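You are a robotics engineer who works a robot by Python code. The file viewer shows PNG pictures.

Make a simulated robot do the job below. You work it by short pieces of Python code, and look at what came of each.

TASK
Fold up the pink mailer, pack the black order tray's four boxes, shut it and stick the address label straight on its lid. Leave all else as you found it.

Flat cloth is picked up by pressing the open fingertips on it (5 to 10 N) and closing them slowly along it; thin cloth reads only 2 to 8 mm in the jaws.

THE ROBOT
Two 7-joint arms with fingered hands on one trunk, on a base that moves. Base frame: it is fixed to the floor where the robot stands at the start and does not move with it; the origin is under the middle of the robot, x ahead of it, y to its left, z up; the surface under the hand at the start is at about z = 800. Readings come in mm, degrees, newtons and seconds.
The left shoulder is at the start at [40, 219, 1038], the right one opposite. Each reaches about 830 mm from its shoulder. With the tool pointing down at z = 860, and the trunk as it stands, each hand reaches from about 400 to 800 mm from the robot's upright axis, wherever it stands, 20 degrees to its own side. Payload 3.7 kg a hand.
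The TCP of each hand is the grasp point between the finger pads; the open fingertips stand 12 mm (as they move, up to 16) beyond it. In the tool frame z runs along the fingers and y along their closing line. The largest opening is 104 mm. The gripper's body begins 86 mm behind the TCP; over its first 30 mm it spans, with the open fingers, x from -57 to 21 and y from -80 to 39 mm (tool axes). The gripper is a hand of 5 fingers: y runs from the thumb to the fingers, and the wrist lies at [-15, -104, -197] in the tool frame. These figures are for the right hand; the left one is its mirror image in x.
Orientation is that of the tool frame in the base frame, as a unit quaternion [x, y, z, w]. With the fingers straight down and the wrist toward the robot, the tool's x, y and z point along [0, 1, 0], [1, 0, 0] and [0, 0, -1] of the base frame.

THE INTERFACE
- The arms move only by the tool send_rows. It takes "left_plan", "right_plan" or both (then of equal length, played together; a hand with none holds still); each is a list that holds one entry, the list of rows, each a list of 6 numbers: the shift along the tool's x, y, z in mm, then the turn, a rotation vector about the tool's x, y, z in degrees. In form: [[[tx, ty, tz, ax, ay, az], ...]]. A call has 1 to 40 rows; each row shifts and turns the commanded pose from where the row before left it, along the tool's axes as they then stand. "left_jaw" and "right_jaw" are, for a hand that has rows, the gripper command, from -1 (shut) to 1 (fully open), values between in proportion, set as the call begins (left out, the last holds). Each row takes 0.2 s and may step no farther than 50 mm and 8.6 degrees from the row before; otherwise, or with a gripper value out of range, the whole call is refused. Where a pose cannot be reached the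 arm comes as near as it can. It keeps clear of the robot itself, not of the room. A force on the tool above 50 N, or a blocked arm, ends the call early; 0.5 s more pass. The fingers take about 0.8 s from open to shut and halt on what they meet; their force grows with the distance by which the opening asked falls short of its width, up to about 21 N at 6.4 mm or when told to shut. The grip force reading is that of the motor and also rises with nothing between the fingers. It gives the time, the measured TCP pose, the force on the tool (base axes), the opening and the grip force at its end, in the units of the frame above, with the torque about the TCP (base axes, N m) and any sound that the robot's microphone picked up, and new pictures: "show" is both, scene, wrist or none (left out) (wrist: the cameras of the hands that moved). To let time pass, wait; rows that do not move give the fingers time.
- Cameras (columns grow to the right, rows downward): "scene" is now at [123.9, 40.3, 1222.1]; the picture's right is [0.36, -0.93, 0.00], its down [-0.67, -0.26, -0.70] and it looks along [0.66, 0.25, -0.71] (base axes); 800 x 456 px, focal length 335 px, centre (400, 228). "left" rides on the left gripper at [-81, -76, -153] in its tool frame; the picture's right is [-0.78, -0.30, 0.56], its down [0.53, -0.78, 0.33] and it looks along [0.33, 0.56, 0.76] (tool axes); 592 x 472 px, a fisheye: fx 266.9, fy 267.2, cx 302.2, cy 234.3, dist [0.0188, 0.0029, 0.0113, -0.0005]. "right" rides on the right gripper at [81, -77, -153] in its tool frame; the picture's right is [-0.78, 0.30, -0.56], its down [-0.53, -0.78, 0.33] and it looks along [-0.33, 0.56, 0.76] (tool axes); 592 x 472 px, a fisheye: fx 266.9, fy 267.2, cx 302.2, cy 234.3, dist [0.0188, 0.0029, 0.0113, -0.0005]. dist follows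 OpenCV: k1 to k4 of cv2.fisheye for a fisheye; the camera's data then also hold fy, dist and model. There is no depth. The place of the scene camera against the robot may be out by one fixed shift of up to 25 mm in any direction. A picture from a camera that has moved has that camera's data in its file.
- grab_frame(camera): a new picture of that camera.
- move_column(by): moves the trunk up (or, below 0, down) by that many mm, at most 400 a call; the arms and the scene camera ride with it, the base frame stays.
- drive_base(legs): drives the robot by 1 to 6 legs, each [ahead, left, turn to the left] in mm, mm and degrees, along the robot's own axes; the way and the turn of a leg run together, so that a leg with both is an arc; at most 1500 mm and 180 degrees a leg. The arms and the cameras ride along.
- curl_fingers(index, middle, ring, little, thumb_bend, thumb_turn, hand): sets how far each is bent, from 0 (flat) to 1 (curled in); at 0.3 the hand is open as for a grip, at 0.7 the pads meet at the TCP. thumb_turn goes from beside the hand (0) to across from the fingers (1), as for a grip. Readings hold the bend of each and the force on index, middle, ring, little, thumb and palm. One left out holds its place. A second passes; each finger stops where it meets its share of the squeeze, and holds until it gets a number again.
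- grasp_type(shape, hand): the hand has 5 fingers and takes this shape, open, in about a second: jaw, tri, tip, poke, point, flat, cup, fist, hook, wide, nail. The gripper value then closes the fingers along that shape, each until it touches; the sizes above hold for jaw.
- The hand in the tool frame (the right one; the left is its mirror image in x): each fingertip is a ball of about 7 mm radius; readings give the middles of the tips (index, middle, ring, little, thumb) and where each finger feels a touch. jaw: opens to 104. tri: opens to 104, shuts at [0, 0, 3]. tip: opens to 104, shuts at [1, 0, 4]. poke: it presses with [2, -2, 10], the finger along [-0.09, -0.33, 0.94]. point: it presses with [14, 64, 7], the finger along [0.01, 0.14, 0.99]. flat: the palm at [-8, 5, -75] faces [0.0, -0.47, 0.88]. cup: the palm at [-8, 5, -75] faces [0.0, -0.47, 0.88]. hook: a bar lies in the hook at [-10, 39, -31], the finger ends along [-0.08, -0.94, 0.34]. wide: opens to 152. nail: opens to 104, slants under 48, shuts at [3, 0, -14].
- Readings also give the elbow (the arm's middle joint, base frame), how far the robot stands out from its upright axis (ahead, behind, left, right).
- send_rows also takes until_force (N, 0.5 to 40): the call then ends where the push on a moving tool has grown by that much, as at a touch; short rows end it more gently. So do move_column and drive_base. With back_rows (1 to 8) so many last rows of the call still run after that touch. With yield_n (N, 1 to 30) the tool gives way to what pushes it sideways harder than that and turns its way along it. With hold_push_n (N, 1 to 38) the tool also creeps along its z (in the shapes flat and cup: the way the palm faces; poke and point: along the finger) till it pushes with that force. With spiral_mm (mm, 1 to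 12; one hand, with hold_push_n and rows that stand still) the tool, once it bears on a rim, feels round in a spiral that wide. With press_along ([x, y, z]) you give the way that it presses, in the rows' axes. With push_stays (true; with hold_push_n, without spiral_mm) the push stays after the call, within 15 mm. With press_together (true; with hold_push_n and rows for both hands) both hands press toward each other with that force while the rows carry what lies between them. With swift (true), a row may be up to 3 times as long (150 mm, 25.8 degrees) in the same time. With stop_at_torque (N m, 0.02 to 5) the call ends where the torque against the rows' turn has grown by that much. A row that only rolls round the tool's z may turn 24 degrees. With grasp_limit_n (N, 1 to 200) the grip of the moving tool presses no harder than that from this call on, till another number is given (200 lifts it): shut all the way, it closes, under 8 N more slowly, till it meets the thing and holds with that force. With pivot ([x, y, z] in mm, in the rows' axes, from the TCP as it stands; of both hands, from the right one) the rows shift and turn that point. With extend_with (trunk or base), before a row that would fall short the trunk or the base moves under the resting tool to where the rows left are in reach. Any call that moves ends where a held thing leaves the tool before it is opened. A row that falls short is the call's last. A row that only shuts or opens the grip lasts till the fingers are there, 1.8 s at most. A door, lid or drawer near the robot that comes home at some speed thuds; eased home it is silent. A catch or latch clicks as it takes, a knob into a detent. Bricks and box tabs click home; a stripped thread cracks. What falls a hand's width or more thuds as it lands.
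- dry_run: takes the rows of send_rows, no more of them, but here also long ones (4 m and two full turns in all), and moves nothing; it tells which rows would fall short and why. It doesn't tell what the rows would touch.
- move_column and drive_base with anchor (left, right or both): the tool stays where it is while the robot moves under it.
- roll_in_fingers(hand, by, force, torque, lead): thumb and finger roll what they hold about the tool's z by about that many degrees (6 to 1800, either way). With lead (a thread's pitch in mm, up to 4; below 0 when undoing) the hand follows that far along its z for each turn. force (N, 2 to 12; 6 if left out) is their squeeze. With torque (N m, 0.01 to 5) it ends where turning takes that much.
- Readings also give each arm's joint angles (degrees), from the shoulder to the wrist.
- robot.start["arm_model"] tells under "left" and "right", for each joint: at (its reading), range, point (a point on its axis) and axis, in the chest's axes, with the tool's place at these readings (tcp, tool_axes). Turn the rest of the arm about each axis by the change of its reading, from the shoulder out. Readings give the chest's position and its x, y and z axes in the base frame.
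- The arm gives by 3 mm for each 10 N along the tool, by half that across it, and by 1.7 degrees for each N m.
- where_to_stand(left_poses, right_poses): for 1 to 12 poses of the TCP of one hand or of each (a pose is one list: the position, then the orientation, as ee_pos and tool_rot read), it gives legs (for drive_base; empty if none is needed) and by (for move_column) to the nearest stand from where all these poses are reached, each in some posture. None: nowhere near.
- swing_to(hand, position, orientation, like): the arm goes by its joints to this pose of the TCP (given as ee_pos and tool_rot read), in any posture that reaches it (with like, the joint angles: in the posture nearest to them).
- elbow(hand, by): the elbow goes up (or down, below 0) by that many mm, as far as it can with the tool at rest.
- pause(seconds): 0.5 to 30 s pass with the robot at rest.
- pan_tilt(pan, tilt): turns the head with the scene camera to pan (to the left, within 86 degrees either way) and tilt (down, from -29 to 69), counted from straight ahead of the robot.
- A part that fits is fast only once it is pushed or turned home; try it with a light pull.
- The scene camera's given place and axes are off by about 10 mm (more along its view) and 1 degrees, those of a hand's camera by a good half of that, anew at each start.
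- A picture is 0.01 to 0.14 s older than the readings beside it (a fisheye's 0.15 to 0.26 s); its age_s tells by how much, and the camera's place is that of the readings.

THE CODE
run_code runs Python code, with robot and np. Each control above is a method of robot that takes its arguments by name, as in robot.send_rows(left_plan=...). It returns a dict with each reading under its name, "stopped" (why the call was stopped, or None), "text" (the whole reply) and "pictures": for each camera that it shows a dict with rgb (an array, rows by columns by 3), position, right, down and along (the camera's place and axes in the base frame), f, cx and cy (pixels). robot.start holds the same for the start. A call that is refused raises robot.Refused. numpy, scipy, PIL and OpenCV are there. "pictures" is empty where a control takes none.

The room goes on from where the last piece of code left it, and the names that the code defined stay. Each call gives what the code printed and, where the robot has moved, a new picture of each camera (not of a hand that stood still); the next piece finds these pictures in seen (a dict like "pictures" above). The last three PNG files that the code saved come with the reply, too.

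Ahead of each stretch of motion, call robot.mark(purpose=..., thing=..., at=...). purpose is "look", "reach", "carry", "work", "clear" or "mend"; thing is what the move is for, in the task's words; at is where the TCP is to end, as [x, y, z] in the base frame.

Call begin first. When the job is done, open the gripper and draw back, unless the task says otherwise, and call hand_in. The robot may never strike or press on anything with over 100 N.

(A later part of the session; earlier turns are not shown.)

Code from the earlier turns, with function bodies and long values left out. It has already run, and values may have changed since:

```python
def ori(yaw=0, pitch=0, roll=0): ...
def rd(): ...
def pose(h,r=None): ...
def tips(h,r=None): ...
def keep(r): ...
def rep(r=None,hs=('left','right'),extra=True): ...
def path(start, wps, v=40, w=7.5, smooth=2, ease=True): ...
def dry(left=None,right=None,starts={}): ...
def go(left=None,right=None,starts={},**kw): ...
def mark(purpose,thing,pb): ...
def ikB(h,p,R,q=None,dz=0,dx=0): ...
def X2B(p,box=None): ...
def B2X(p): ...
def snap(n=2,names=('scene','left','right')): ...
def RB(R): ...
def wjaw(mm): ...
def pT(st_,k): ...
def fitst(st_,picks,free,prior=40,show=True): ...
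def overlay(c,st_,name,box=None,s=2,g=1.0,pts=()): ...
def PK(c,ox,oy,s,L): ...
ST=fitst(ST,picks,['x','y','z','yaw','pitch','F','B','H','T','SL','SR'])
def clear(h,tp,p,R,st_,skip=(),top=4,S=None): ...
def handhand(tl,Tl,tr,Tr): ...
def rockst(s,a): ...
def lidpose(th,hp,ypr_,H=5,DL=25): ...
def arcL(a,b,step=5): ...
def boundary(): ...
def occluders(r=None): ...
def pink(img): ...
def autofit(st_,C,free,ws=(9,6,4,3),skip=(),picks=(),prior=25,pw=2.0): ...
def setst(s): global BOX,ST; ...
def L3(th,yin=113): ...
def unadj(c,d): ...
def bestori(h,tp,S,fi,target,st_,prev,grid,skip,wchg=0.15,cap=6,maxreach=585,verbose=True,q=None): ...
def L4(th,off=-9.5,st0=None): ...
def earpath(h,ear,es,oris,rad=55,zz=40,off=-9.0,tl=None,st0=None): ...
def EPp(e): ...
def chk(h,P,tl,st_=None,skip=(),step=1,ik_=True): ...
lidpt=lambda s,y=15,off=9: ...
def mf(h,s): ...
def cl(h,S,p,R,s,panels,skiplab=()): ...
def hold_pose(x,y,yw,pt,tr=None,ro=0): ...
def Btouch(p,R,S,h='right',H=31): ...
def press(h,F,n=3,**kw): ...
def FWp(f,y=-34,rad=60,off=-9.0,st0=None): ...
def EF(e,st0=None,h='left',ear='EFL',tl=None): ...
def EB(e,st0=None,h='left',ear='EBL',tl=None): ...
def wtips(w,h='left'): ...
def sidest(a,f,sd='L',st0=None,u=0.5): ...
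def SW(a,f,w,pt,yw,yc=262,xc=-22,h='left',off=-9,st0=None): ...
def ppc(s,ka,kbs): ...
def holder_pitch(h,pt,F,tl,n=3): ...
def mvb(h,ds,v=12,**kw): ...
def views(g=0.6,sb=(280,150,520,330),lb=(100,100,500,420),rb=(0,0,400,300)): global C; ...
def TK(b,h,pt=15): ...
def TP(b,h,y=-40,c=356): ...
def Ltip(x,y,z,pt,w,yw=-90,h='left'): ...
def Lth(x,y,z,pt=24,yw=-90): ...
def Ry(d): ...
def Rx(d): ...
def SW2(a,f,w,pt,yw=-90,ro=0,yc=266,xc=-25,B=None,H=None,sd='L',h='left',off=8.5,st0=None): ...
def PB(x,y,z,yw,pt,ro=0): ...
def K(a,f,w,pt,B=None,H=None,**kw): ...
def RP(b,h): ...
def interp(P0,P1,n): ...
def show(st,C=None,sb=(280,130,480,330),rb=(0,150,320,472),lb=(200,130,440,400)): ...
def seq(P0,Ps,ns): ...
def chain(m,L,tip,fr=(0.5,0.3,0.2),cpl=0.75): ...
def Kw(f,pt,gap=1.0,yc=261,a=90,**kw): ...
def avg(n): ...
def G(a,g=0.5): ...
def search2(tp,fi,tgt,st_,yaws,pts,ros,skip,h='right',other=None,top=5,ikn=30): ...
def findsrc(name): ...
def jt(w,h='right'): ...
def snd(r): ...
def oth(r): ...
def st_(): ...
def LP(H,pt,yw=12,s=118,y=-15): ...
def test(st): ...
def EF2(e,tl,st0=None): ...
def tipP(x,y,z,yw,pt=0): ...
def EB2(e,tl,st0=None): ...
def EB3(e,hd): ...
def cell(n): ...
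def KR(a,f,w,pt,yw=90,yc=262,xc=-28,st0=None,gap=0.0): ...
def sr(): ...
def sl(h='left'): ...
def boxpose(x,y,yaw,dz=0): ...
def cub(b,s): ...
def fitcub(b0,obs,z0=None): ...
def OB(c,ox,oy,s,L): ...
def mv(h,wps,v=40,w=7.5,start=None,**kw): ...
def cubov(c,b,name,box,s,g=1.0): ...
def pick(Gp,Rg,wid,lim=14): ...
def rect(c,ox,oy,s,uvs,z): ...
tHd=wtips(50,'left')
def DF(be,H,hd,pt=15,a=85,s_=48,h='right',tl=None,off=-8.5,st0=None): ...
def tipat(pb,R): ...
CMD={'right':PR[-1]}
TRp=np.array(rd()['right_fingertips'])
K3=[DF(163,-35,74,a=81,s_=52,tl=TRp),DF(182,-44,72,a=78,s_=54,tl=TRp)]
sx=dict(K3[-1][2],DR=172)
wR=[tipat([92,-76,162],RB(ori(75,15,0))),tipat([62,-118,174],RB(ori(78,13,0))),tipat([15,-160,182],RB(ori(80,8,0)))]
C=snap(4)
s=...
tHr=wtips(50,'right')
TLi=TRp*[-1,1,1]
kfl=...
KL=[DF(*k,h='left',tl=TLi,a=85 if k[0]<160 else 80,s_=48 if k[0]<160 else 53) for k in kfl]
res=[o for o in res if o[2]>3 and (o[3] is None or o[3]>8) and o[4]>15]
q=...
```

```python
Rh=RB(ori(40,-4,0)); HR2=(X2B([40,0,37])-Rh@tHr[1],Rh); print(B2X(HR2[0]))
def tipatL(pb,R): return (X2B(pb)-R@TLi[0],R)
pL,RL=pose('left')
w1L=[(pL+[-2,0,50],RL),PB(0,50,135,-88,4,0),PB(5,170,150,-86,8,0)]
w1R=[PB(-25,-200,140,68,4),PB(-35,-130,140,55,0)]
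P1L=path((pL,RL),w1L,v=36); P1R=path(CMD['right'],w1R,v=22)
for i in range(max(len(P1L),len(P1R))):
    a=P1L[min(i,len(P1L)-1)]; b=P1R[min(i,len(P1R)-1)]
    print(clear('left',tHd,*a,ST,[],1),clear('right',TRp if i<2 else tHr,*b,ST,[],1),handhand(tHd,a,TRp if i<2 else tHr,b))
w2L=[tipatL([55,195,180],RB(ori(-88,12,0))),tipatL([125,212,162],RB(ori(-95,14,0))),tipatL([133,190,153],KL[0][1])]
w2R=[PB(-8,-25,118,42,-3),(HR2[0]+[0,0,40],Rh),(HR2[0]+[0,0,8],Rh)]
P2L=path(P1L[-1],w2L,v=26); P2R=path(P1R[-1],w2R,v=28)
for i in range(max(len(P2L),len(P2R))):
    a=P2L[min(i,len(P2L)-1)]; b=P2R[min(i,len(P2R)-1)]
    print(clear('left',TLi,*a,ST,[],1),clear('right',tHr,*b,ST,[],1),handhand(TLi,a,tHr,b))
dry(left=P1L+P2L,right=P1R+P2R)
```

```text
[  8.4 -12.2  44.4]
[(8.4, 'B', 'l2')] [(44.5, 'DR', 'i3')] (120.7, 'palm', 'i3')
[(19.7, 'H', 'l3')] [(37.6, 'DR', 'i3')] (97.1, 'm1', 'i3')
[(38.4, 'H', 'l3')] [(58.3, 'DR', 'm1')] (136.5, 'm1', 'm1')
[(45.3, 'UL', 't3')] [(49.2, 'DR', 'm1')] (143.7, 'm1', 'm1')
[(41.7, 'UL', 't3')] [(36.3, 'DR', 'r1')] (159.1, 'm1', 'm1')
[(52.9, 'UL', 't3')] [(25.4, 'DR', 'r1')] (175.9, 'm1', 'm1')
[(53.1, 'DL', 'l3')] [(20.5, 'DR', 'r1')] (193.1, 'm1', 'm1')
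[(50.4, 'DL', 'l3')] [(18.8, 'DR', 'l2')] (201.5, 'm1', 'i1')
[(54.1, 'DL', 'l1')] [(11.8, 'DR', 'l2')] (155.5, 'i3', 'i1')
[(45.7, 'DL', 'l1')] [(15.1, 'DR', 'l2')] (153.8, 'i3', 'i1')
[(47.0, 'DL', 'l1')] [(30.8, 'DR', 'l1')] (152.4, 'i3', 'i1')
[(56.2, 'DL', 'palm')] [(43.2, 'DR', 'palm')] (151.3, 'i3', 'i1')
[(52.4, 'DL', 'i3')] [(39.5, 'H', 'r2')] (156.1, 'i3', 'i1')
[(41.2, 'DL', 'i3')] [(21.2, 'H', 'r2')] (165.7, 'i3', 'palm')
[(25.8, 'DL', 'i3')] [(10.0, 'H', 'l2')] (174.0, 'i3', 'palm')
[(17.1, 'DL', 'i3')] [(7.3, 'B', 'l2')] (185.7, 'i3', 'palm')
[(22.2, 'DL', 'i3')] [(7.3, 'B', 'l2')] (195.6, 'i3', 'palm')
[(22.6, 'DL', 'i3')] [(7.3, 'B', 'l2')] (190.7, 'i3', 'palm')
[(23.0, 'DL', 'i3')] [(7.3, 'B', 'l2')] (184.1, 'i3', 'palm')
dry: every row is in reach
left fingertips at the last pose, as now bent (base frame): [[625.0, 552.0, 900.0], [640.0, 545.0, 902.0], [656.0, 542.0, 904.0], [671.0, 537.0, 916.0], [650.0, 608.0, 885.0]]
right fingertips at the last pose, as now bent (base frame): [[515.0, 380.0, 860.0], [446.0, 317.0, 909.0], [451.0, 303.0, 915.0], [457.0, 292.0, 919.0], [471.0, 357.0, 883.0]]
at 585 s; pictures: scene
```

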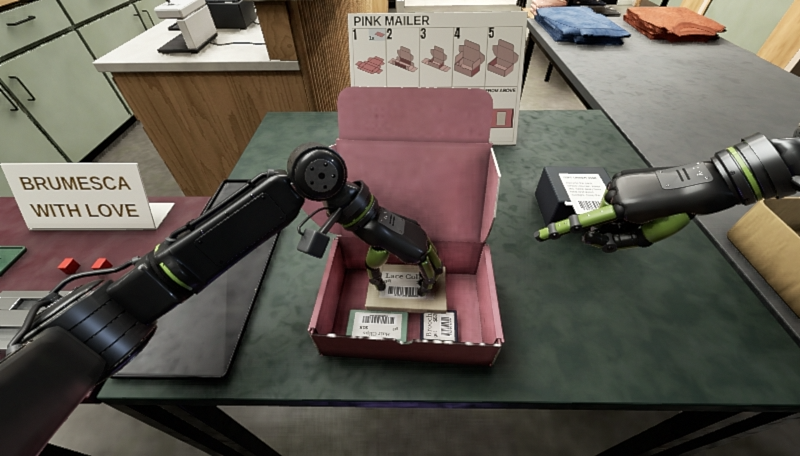

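```python
w1R=[PB(-32,-200,140,68,4),PB(-52,-130,140,55,0)]
P1R=path(CMD['right'],w1R,v=22)
mark('reach','left side flap of the lid',KL[0][0])
r=go(left=P1L,right=P1R,starts={'right':CMD['right']},right_jaw=wjaw(50),grasp_limit_n=200); print(oth(r))
r=keep(robot.curl_fingers(hand='left',index=0.05,middle=1,ring=1,little=1,thumb_bend=1,thumb_turn=0.93))
print(r['right_grip_width'],r['right_bend'],r['right_shape'])
w2R=[PB(-20,-35,120,42,-3),(HR2[0]+[-2,0,45],Rh),(HR2[0]+[0,0,8],Rh)]
P2L=path(pose('left'),w2L,v=24); P2R=path(pose('right'),w2R,v=28)
r=go(left=P2L,right=P2R); CMD={'left':P2L[-1]}; print(oth(r))
mark('work','hold the pink mailer down',HR2[0])
r=press('right',20,n=5); rep(); sl('right'); print(rd()['left_fingertips'],rd()['left_bend'])
C=snap(2)
overlay(C['scene'],ST,'s.png',(160,70,560,380),2.6)
overlay(dict(C['left'],rgb=G(C['left']['rgb'],0.8)),ST,'l.png',None,1.7)
```

```text
['stopped in row 3 (left hand): the held thing left the tool; the commanded pose is now the measured one']
49.8 [0.51, 0.51, 0.51, 0.51, 0.51, 1.0] wide
[]
t 593.6 stopped: None {'left_mean force': [-0.01, 0.16, 0.1], 'right_mean force': [0.3, -0.02, 10.3], 'right_touch': [[10.4, 31.5, 10.4], None, None, None, None]}
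 L p[107.2 319.9 109.7] ypr[-101.    15.2   -0.1] F[-0.5  0.2  0.9] w42.2 ff[0.1, 0.1, 0.1, 0.0, 0.0, 0.1] q[79, 22, -42, 17, 95, -108, -103]
    idx [ 81.1 241.1 151.4] mid [120.9 338.4 162.7] thumb [ 88.6 297.6 152.3]
 R p[-54.8  44.2  40.8] ypr[37.  -2.2  0.2] F[-0.6 -0.4 18. ] w49.4 ff[17.1, 0.3, 0.0, 0.1, 0.0, 0.0] q[44, 26, -54, 120, 37, -88, 31]
    idx [-34.5  67.2  36.7] mid [-22.6  55.1  36. ] thumb [-81.2  24.   39.2]
R [  8.7 -10.3  40.8] w 49.4 [[27.7, 13.8, 36.7], [40.2, 2.3, 36.0], [50.4, -10.7, 39.8], [-16.5, -32.0, 39.2]] [[25.7, 17.7, 29.2], None, None, None, None]
[[-10.6, 90.4, -18.7], [9.9, -6.2, -56.6], [25.2, -9.8, -64.1], [35.9, -10.1, -67.5], [-14.0, 35.7, -34.5]] [0.05, 1.0, 1.0, 1.0, 1.0, 0.91]
at 594 s; pictures: scene, right, left, s.png, l.png
```

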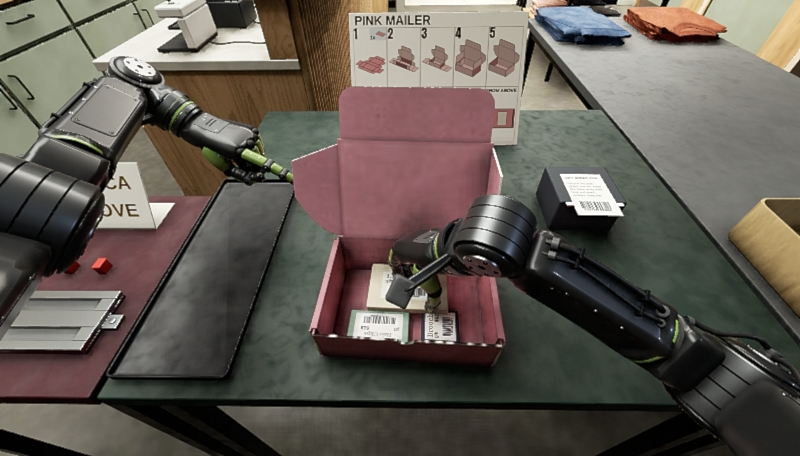

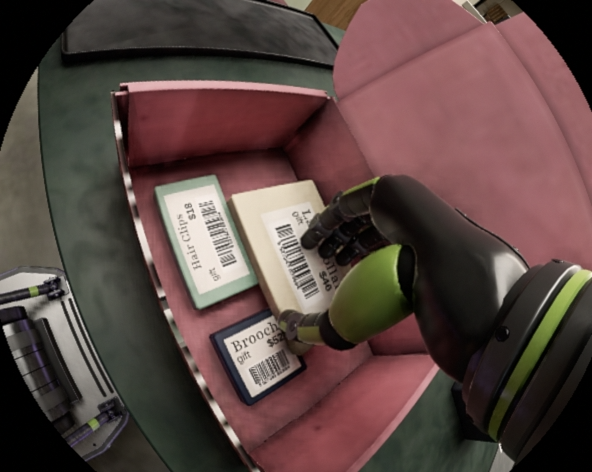

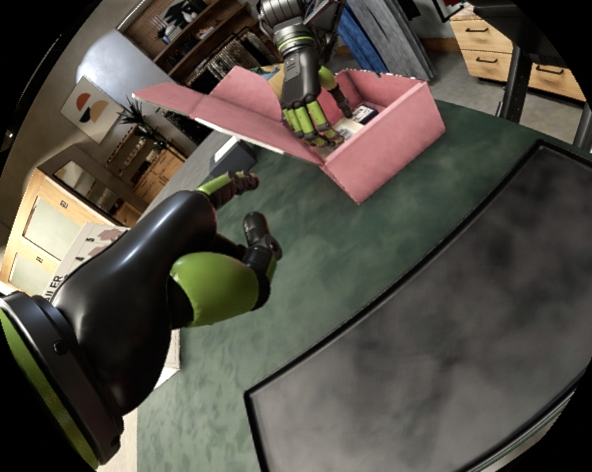

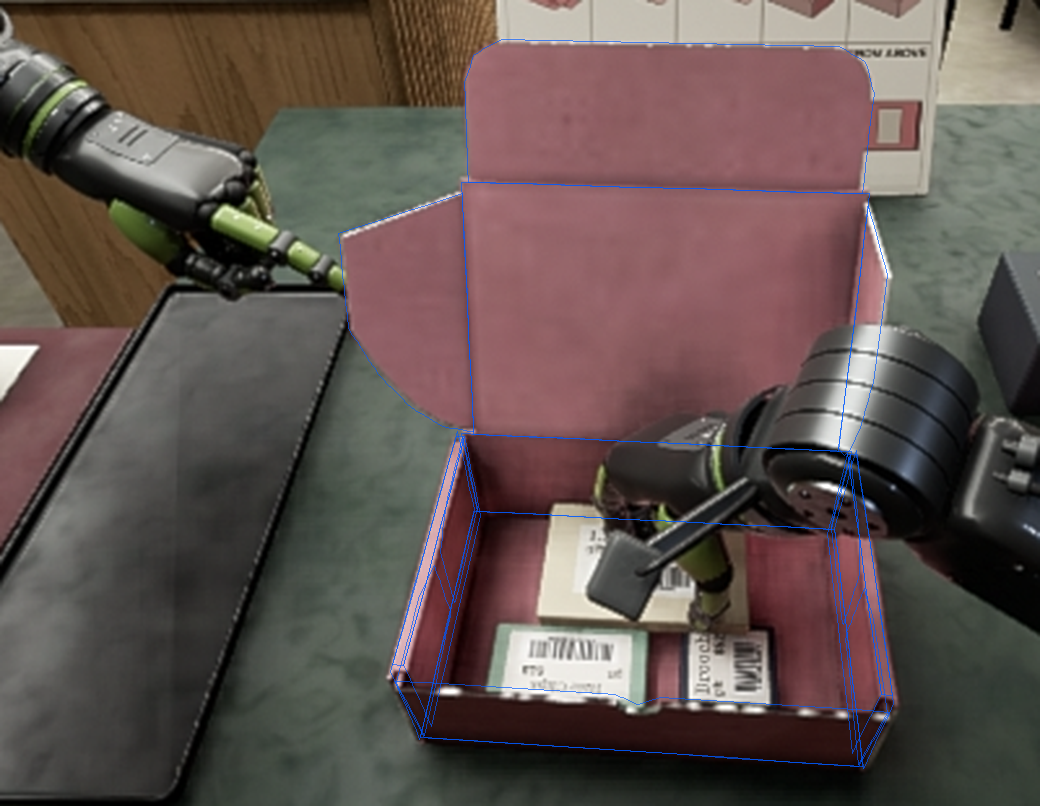

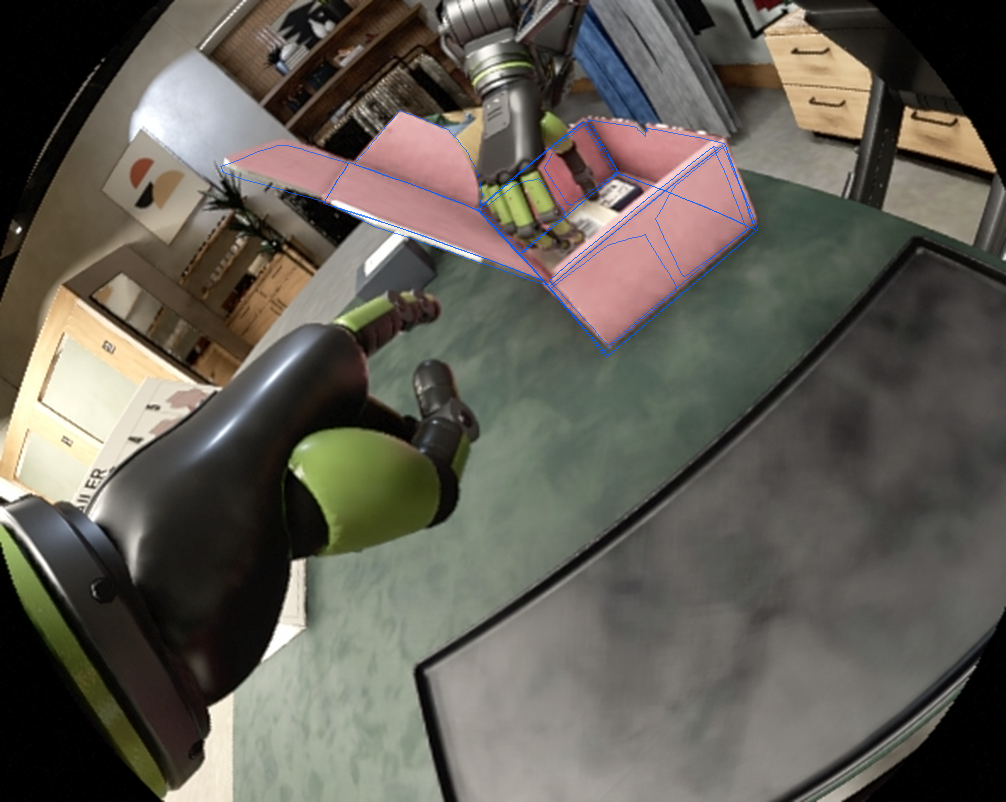

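```python
TLi=np.array(rd()['left_fingertips'])
kfl=[(-2,-24,97),(14,-16,98),(30,-5,97),(55,1,94),(80,-2,90),(105,-10,86),(130,-20,81),(150,-28,77),(163,-36,74),(182,-46,72)]
KL=[DF(*k,h='left',tl=TLi,a=85 if k[0]<160 else 79,s_=48 if k[0]<160 else 53) for k in kfl]
mark('work','fold the left side flap of the lid in',KL[-1][0])
r=mv('left',[k[:2] for k in KL[:4]],v=16); sr(); sl()
C=snap(2)
overlay(C['scene'],KL[3][2],'s.png',(220,70,540,380),3)
overlay(dict(C['right'],rgb=G(C['right']['rgb'],0.8)),KL[3][2],'r.png',(230,0,592,260),2.8)
overlay(dict(C['left'],rgb=G(C['left']['rgb'],0.8)),KL[3][2],'l.png',(90,20,450,280),2.8)
```

```text
None [] w 49.8 FR [-4.1 -4.6 21.8] [21.2, 2.1, 0.0, 3.5, 0.0, 0.0] [[28.7, 14.0, 35.4], [40.6, 0.8, 36.5], [-17.1, -33.6, 39.3]] [0.51, 0.5, 0.51, 0.52, 0.5, 1.0] FL [1.5 1.1 0.5] [1.8, 0.0, 0.1, 0.0, 0.0, 0.0]
L [ 58.5 231.1 123.4] w 45.2 [[45.9, 146.2, 169.3], [70.0, 251.1, 176.4], [85.7, 255.5, 182.6], [43.0, 206.6, 166.0]] [[41.4, 139.3, 170.8], None, None, None, None]
at 596 s; pictures: scene, left, s.png, r.png, l.png
```

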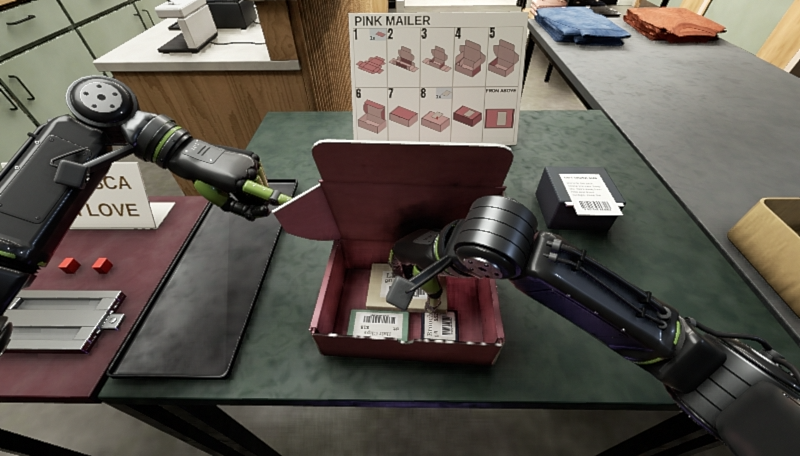

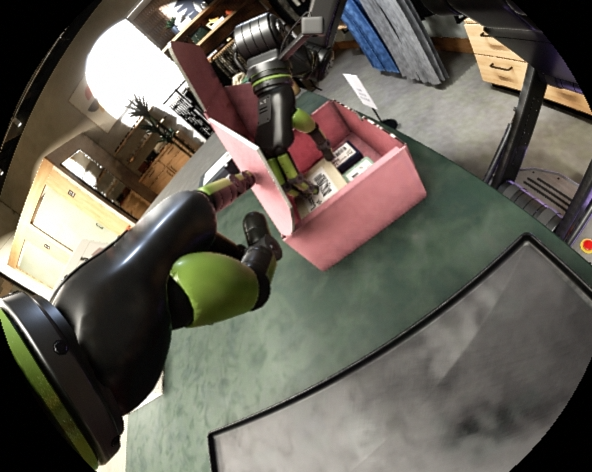

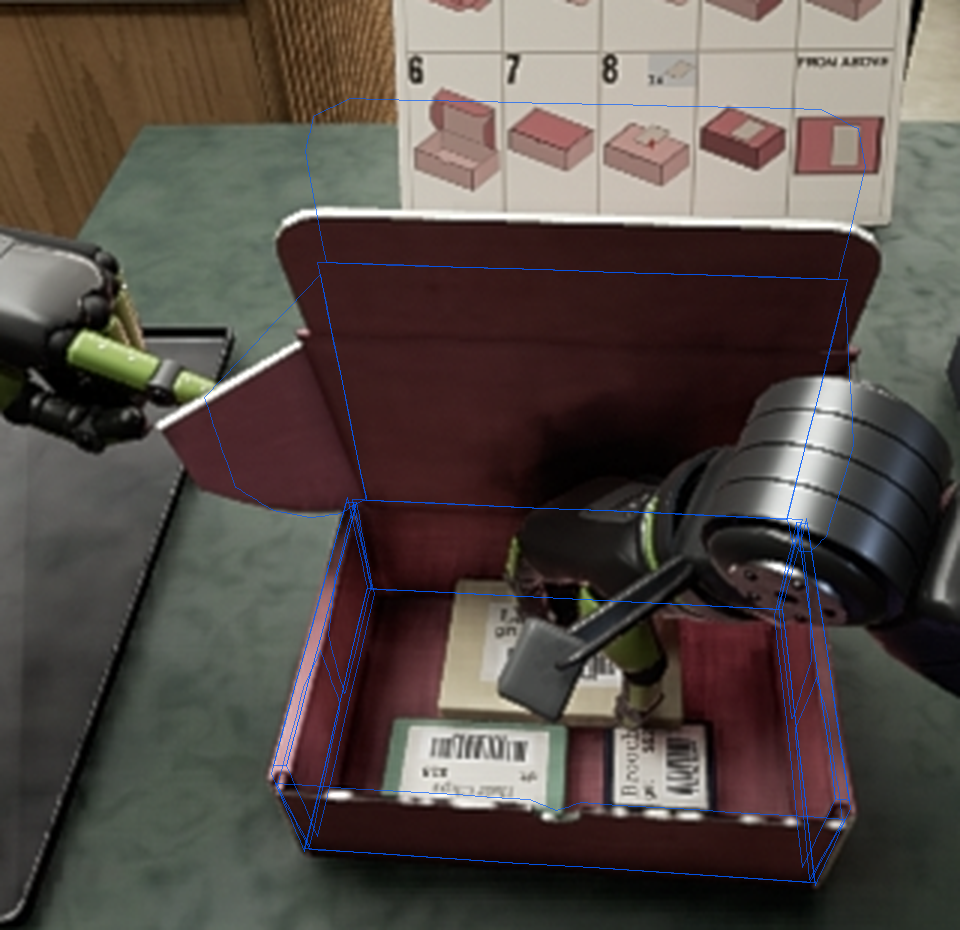

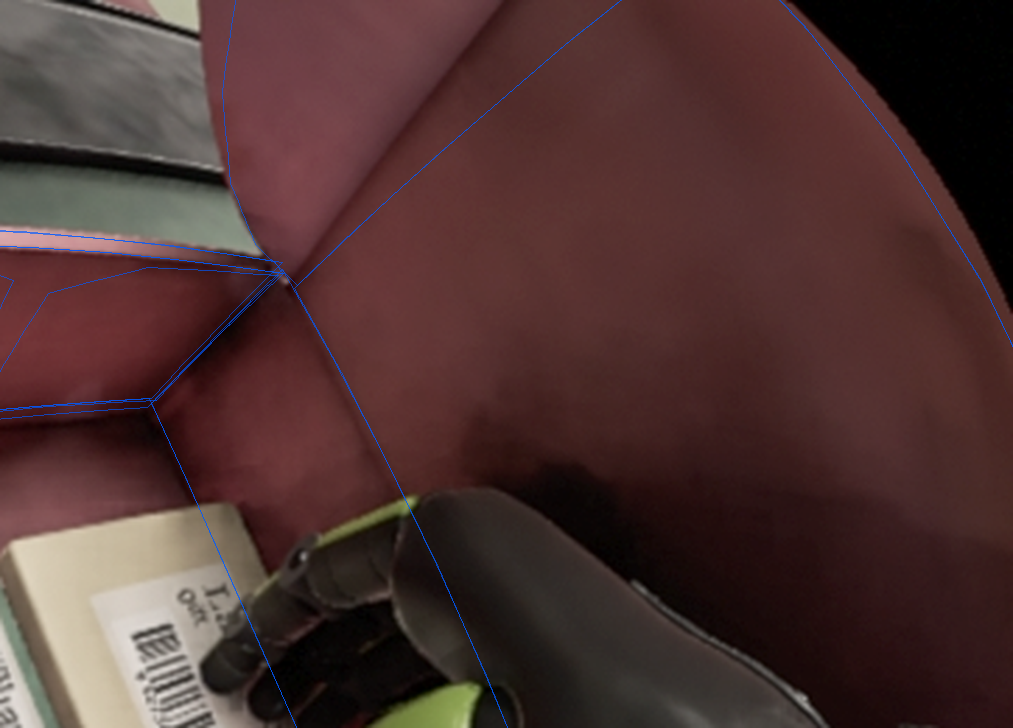

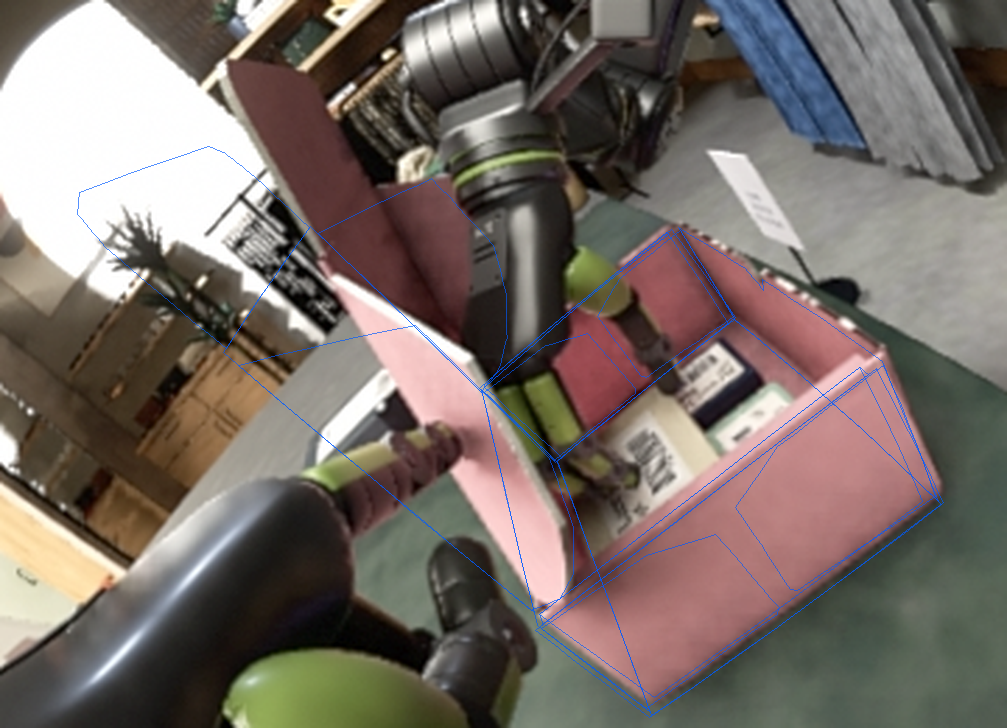

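```python
pk=PK(C['scene'],220,70,3,[('H',(313.3,113),(298,331)),('H',(313.3,-113),(860,352)),('DL',(284.5,182.8),(158,426)),('DL',(229,182.8),(188,482))])
pk+=PK(C['left'],90,20,2.8,[('DL',(284.5,182.8),(472,358)),('H',(313.3,113),(320,265)),('DR',(284.5,-182.8),(443,180))])
s=fitst(dict(ST,H=20,DL=36),pk,['B','H','DL','DR'])
t=tips('left')[0]; Rk,tt=pT(s,'DL'); print('tip on flap',(t-tt)@Rk-[159.3,113,0])
kl2=[(52,19,94,36),(70,15,92,42),(90,8,89,46),(110,-3,86,48),(130,-15,81,48),(150,-25,77,48)]
K2=[DF(b,H,hd,h='left',tl=TLi,a=88,s_=ss,st0=s) for b,H,hd,ss in kl2]
tR=np.array(rd()['right_fingertips'])
for k in K2: print(B2X(k[0]+k[1]@TLi[0]).round(0),clear('left',TLi,*k,[('DL',['i3'])],2),handhand(TLi,k[:2],tR,pose('right')))
```

```text
{'B': 96.8, 'H': 6.0, 'DL': 25.9, 'DR': 151.2} res [0.6 0.5 2.3 3.9 0.7 0.6 9.7]
tip on flap [ 91.8  31.9 -10.3]
[ 12. 142. 150.] [(12.9, 'DL', 'i2'), (29.7, 'H', 'i3')] (111.5, 'i3', 'palm')
[  4. 135. 149.] [(12.8, 'DL', 'i2'), (35.7, 'H', 'i3')] (106.1, 'i3', 'palm')
[  4. 122. 154.] [(11.9, 'DL', 'i2'), (39.4, 'H', 'i3')] (94.1, 'i3', 'palm')
[ 17. 105. 165.] [(11.0, 'DL', 'i2'), (40.0, 'H', 'i2')] (80.1, 'i3', 'palm')
[ 41.  89. 174.] [(10.9, 'DL', 'i2'), (35.2, 'H', 'i3')] (71.0, 'i3', 'palm')
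[ 68.  76. 174.] [(10.6, 'DL', 'i2'), (24.4, 'H', 'i3')] (69.7, 'i3', 'palm')
at 596 s; pictures: none, as the robot has not moved
```

```python
s=fitst(dict(ST,H=20,DL=36),pk[:-1]+PK(C['scene'],220,70,3,[('B',(159.3,121),(352,503))]),['B','H','DL'])
t=tips('left')[0]; Rk,tt=pT(s,'DL'); print('tip on flap',(t-tt)@Rk-[159.3,113,0])
th=s['B']+s['H']-89.7; print(th)
s0=dict(s,B=89.7)
kl2=[(45,th,95,36),(65,th-3,92,42),(88,6,89,46),(110,-4,86,48),(130,-16,81,48),(150,-26,77,48)]
K2=[DF(b,H,hd,h='left',tl=TLi,a=88,s_=ss,st0=s0) for b,H,hd,ss in kl2]
print([B2X(k[0]+k[1]@TLi[0]).round(0).tolist() for k in K2])
r=mv('left',[k[:2] for k in K2[:3]],v=14); sr(); sl()
C=snap(2)
overlay(C['scene'],K2[2][2],'s.png',(220,70,540,380),3)
overlay(dict(C['left'],rgb=G(C['left']['rgb'],0.8)),K2[2][2],'l.png',(90,20,450,280),2.8)
```

```text
{'B': 93.8, 'H': 10.3, 'DL': 26.7} res [0.4 0.4 1.6 4.  1.4 1.2 1.6]
tip on flap [92.5 32.6 -9.1]
14.402034776942159
[[40.0, 144.0, 162.0], [30.0, 138.0, 161.0], [26.0, 123.0, 164.0], [39.0, 105.0, 173.0], [65.0, 89.0, 178.0], [91.0, 76.0, 174.0]]
None [] w 50.5 FR [-5.4 -6.2 20.3] [22.6, 1.3, 0.0, 6.4, 0.0, 0.0] [[29.5, 13.8, 35.5], [40.3, -0.1, 35.5], [-16.5, -33.6, 39.4]] [0.51, 0.51, 0.51, 0.52, 0.5, 1.0] FL [ 2.4  2.6 -1.1] [4.0, 0.0, 0.1, 0.1, 0.0, 0.0]
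L [ 33.8 207.9 122.9] w 45.9 [[23.8, 121.1, 169.7], [43.3, 228.9, 175.9], [58.5, 234.7, 182.2], [20.5, 182.2, 165.5]] [[25.1, 113.7, 173.2], None, None, None, None]
at 598 s; pictures: scene, left, s.png, l.png
```

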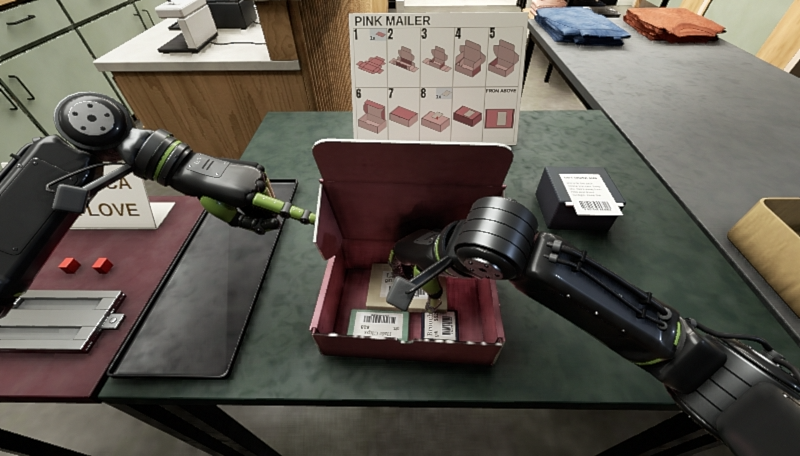

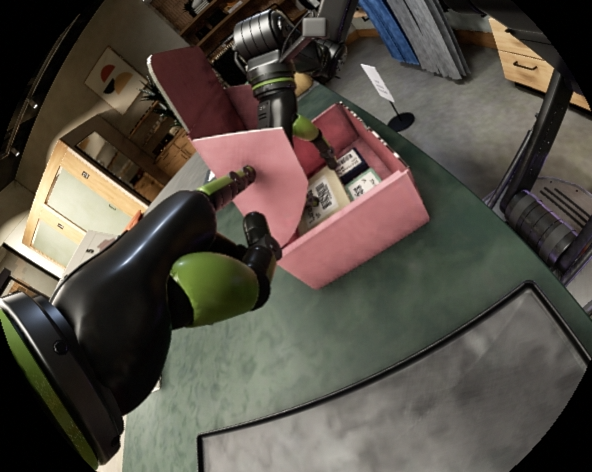

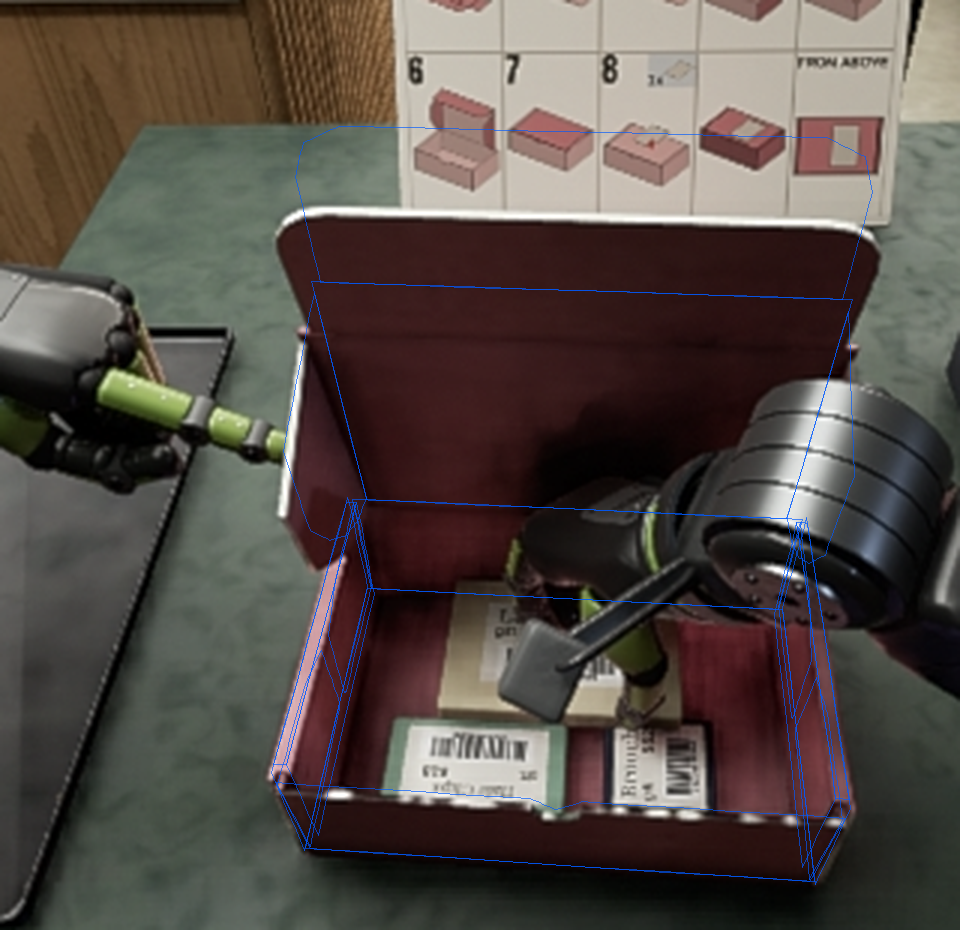

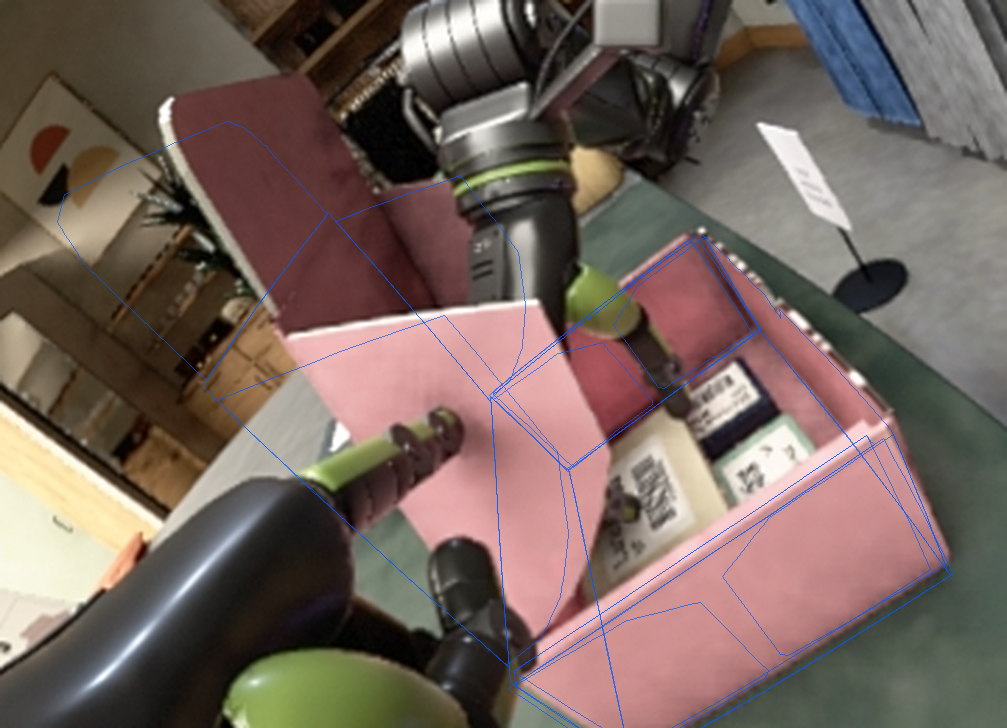

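```python
kl2=[(100,19,88,47),(116,12,85,51),(132,-2,81,52),(146,-16,78,52),(156,-27,76,52)]
K2=[DF(b,H,hd,h='left',tl=TLi,a=88,s_=ss,st0=s0) for b,H,hd,ss in kl2]
print([B2X(k[0]+k[1]@TLi[0]).round(0).tolist() for k in K2],[handhand(TLi,k[:2],tR,pose('right'))[0] for k in K2])
r=mv('left',[k[:2] for k in K2],v=15); sr(); sl()
C=snap(2)
overlay(C['scene'],K2[-1][2],'s.png',(220,70,540,380),3)
overlay(dict(C['left'],rgb=G(C['left']['rgb'],0.8)),K2[-1][2],'l.png',(90,20,450,280),2.8)
overlay(dict(C['right'],rgb=G(C['right']['rgb'],0.8)),K2[-1][2],'r.png',(230,0,592,260),2.8)
```

```text
[[7.0, 113.0, 149.0], [14.0, 98.0, 157.0], [40.0, 85.0, 171.0], [70.0, 75.0, 176.0], [95.0, 69.0, 173.0]] [84.7, 71.9, 65.8, 70.7, 79.8]
None [] w 50.2 FR [-2.7 -2.8 19.4] [17.7, 2.2, 0.0, 0.0, 0.1, 0.0] [[29.7, 14.1, 33.8], [40.5, 0.2, 33.7], [-16.1, -33.6, 37.8]] [0.51, 0.51, 0.51, 0.51, 0.5, 1.0] FL [-1.   0.7  0.6] [0.9, 0.0, 0.1, 0.0, 0.0, 0.0]
L [ 84.4 151.7 130.3] w 51.8 [[67.0, 58.6, 190.1], [89.0, 174.1, 183.3], [102.6, 183.0, 189.7], [76.8, 123.6, 172.8]] [[72.8, 59.9, 187.3], None, None, None, None]
at 601 s; pictures: scene, left, s.png, l.png, r.png
```

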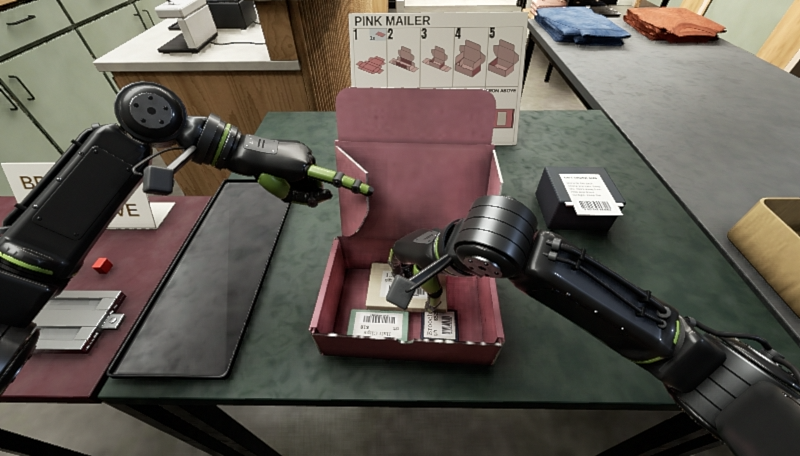

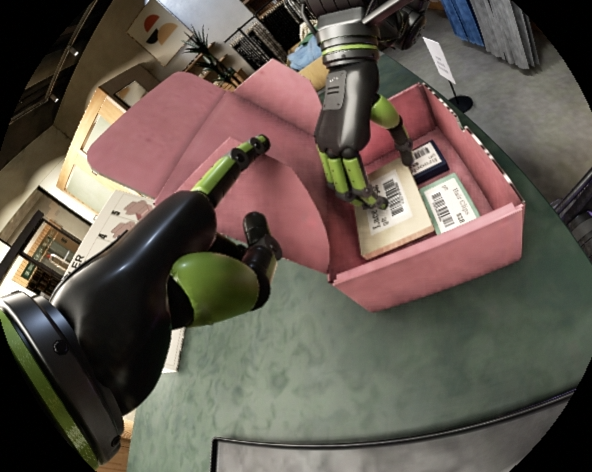

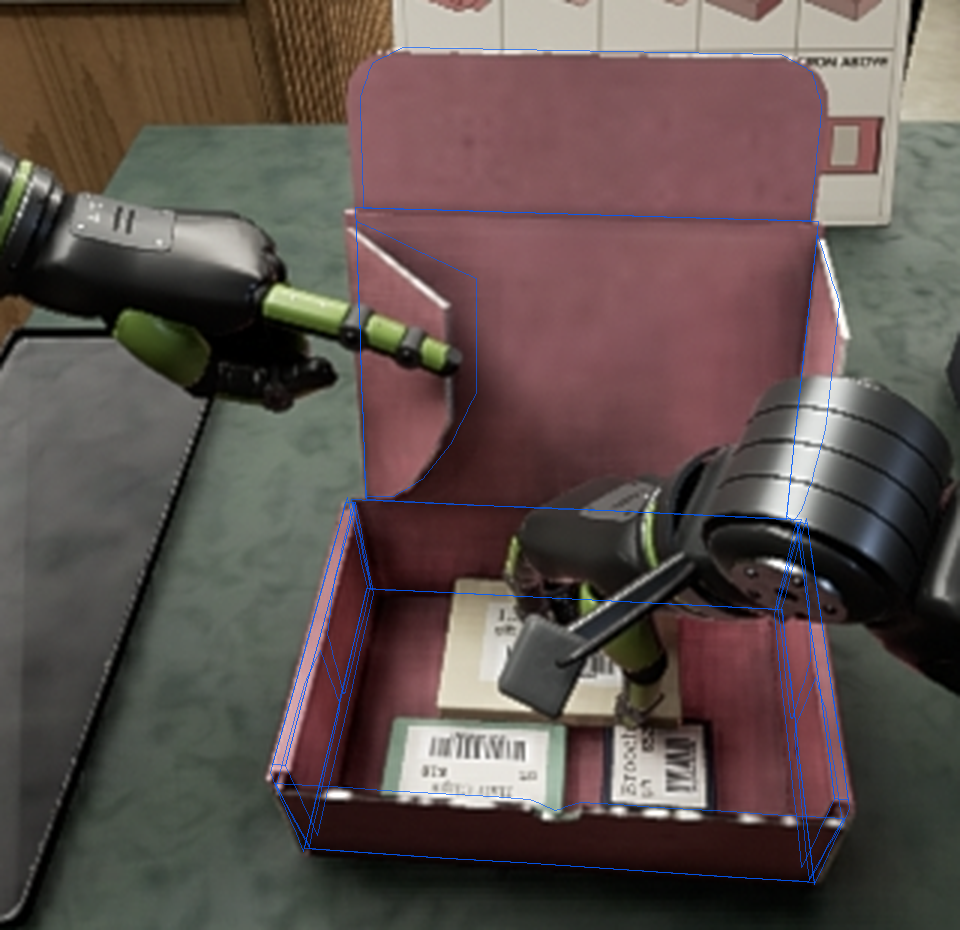

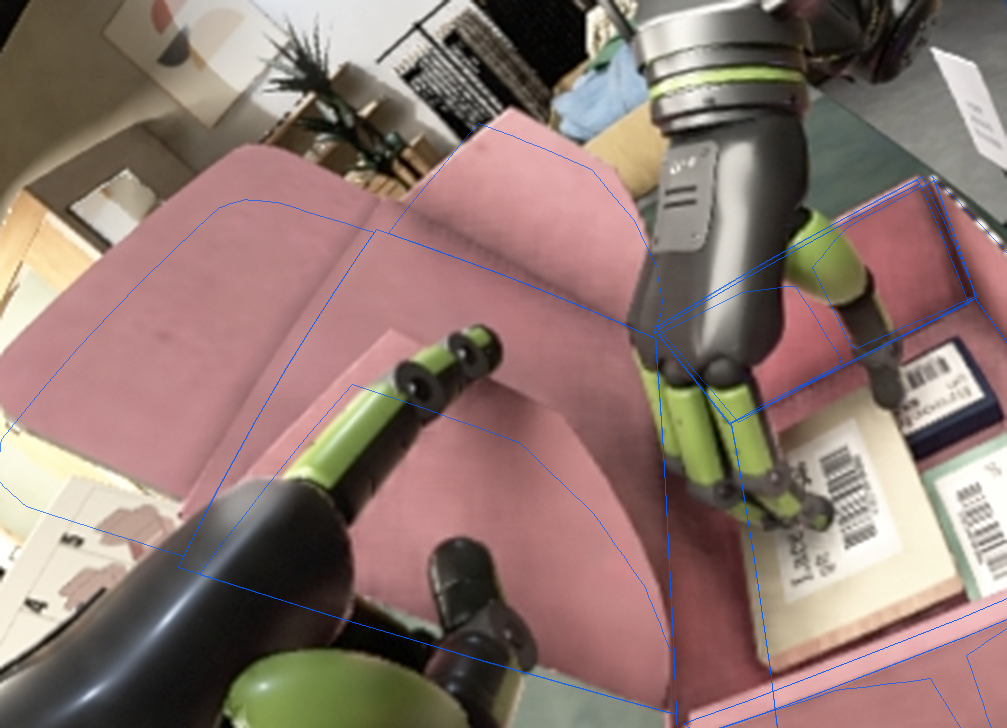

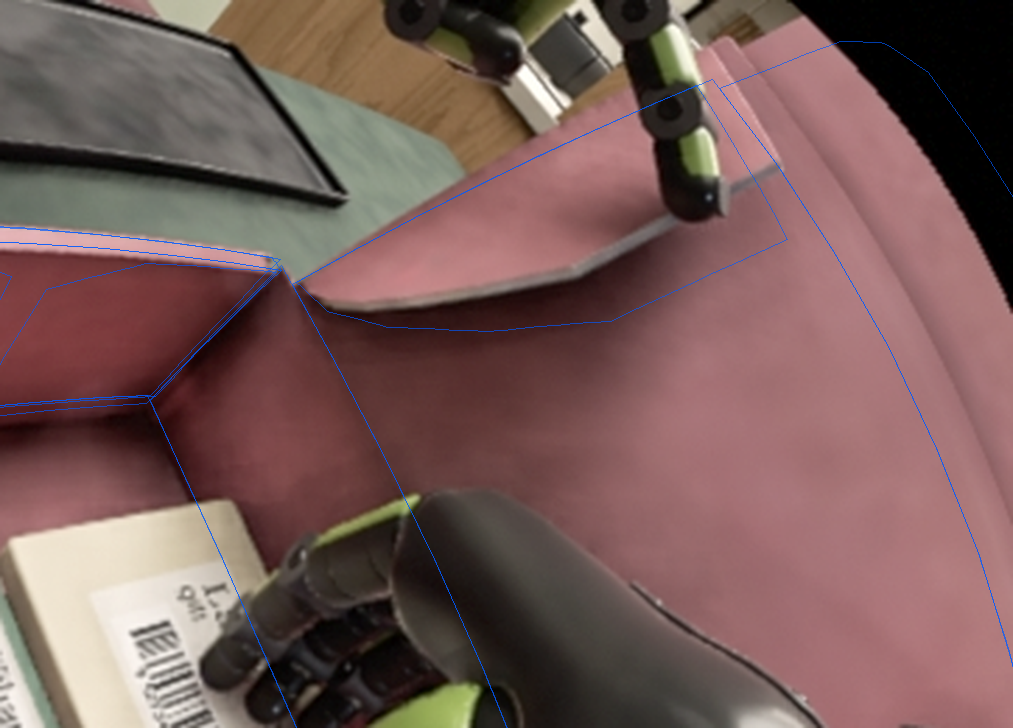

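```python
for n in ['DF','tipatL','mv','go','sr','tips','pose','fitst','overlay','snap','save','clear','press','rel','PB','ori','mark']:
    try:
        print(findsrc(n))
    except Exception as e:
        print(n,'ERR',e)
print(ST)
```

```text
[(267, "def DF(be,H,hd,pt=15,a=85,s_=48,h='right',tl=None,off=-8.5,st0=None):\n    sd='DR' if h=='right' else 'DL'; sg=-1 if h=='right' else 1\n    st=dict(st0 or ST); st[sd]=be; st['H']=H; R=RB(ori(-sg*hd,pt,0))\n    return pP(st,sd,(159.3+a,sg*(113+s_)),off)-R@tl[0],R,st\n")]
[(274, 'def tipatL(pb,R): return (X2B(pb)-R@TLi[0],R)\n')]
[(12, 'def mv(h,wps,v=40,w=7.5,smooth=2,ease=True): return path(pose(h),[(np.array(p,float),R) for p,R in wps],v,w,smooth,ease)\n'), (253, "def mv(h,wps,v=40,w=7.5,start=None,**kw):\n    st0=start or CMD.get(h) or pose(h); P=path(st0,wps,v=v,w=w)\n    r=go(**{h:P},starts={h:st0},**kw); CMD[h]=P[-1] if r['stopped'] is None else None\n    if r['stopped'] or oth(r): print(r['stopped'],oth(r))\n    return r\n")]
[(12, 'def go(left=None,right=None,starts={},**kw):\n    return keep(robot.send_rows(**mkplan(left,right,starts),**kw))\n')]
[(219, "def sr():\n    r=rd(); print(r['stopped'],oth(r),'w',r['right_grip_width'],'FR',(np.array(r['right_wrist_force'])@Rz(BA)@Rz(BOX[2])).round(1),r['right_finger forces'],[B2X(t).round(1).tolist() for t in tips('right')[[0,1,4]]],r['right_bend'],'FL',(np.array(r['left_wrist_force'])@Rz(BA)@Rz(BOX[2])).round(1),r['left_finger forces'])\n")]
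[(12, "def tips(h,r=None):\n    r=r or rd(); p,R=pose(h,r); return np.array(r[h+'_fingertips'])@R.T+p\n")]
[(12, 'def pose(h,r=None):\n    p,R=toolT(r or rd(),h); return Bx(p),Rz(BA).T@R\n')]
[(42, "def fitst(st_,picks,free,prior=40,show=True):\n    x0=np.array([st_[k] for k in free],float)\n    def f(x):\n        s2=dict(st_); s2.update(zip(free,x)); return np.r_[np.concatenate([proj(c,W(pP(s2,k,xy)))-uv for c,k,xy,uv in picks]),(x-x0)/prior]\n    s=least_squares(f,x0,loss='soft_l1'); s2=dict(st_); s2.update(zip(free,map(float,s.x)))\n    if show: print({k:round(s2[k],1) for k in free},'res',np.hypot(*s.fun[:-len(free)].reshape(-1,2).T).round(1))\n    return s2\n")]
[(42, "def overlay(c,st_,name,box=None,s=2,g=1.0,pts=()):\n    im=Image.fromarray(gam(c['rgb'],g)); box=box or (0,0,im.width,im.height); im=im.crop(box); im=im.resize((int(im.width*s),int(im.height*s)),Image.LANCZOS); D=ImageDraw.Draw(im,'RGBA')\n    if st_:\n      for k,o in OUT.items():\n        o=np.array(o+o[:1],float); q=np.concatenate([np.linspace(a,b,8) for a,b in zip(o,o[1:])])\n        uv=(proj(c,W(pP(st_,k,q)))-box[:2])*s; D.line([tuple(x) for x in uv],fill=(0,90,255,170),width=1)\n    for p_ in pts:\n        u,v=(proj(c,W(p_))-box[:2])*s; D.ellipse([u-4,v-4,u+4,v+4],outline=(255,255,0,255))\n    im.save(name)\n")]
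[(22, "def snap(n=2,names=('scene','left','right')): return {c:cam(avg(c,n),c) for c in names}\n")]
[(1, 'def save(img,name,box=None,s=2):\n    im=Image.fromarray(img)\n    if box: im=im.crop(box)\n    im=im.resize((int(im.width*s),int(im.height*s)),Image.LANCZOS)\n    im.save(name)\n')]
[(44, "def clear(h,tp,p,R,st_,skip=(),top=4,S=None):\n    S,lab=S or spheres(h,tp); P=S[:,:3]@R.T+p; out=[]\n    for k,o in OUT.items():\n        Rk,t=pT(st_,k); Q=(P-t)@Rk; d=np.hypot(polydist(Q[:,:2],np.array(o,float)),Q[:,2]+0.8)-S[:,3]-0.8\n        for sk in skip:\n            if sk[0] in(k,'*'): d=np.where(np.isin(lab,sk[1]),999,d)\n        i=d.argmin(); out.append((round(float(d[i]),1),k,str(lab[i])))\n    for k,(a,b) in OBST.items():\n        d=np.linalg.norm(np.maximum(0,np.maximum(a-P,P-b)),axis=1)-S[:,3]\n        for sk in skip:\n            if sk[0] in(k,): d=np.where(np.isin(lab,sk[1]),999,d)\n        i=d.argmin(); out.append((round(float(d[i]),1),k,str(lab[i])))\n    return sorted(out)[:top]\n")]
[(97, "def press(h,F,n=3,**kw):\n    p,R=pose(h); d=(np.array([0,0,-1.0])@R).tolist()\n    return keep(robot.send_rows(**{h+'_plan':[[[0.]*6]*n]},hold_push_n=F,press_along=d,push_stays=True,**kw))\n")]
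[(16, "def rel(h,d,n=1,**kw):\n    p,R=pose(h); row=[float(x) for x in (np.array(d,float)/n)@R]+[0.,0.,0.]\n    return keep(robot.send_rows(**{h+'_plan':[[row]*n]},**kw))\n")]
[(136, 'def PB(x,y,z,yw,pt,ro=0): return (X2B([x,y,z]), RB(Ry(-ro)@ori(yw,pt,0)))\n')]
[(6, "def ori(yaw=0,pitch=0,roll=0):\n    # yaw about the vertical; pitch>0 tips the fingers forward (wrist lower); roll about the hand's forward line\n    return Rot.from_euler('z',yaw,degrees=True).as_matrix()@Rot.from_euler('x',roll,degrees=True).as_matrix()@Rot.from_euler('y',-pitch,degrees=True).as_matrix()@RDOWN\n")]
[(12, 'def mark(purpose,thing,pb): robot.mark(purpose=purpose,thing=thing,at=[float(x) for x in W(pb).round(0)])\n')]
{'x': -62.95326368960906, 'y': 55.009931703171226, 'z': 2.0, 'yaw': -3.223244907975461, 'pitch': 0, 'roll': 0, 'F': 86.07966374886331, 'B': 89.71594603268866, 'H': -24.086817988233907, 'T': -1, 'EFL': 90, 'EBL': 90, 'DL': 10, 'SL': 90, 'UL': 85, 'IL': 95, 'EFR': 90, 'EBR': 90, 'DR': 90.99269710720186, 'SR': 90, 'UR': 85, 'IR': 95}
at 601 s; pictures: none, as the robot has not moved
```

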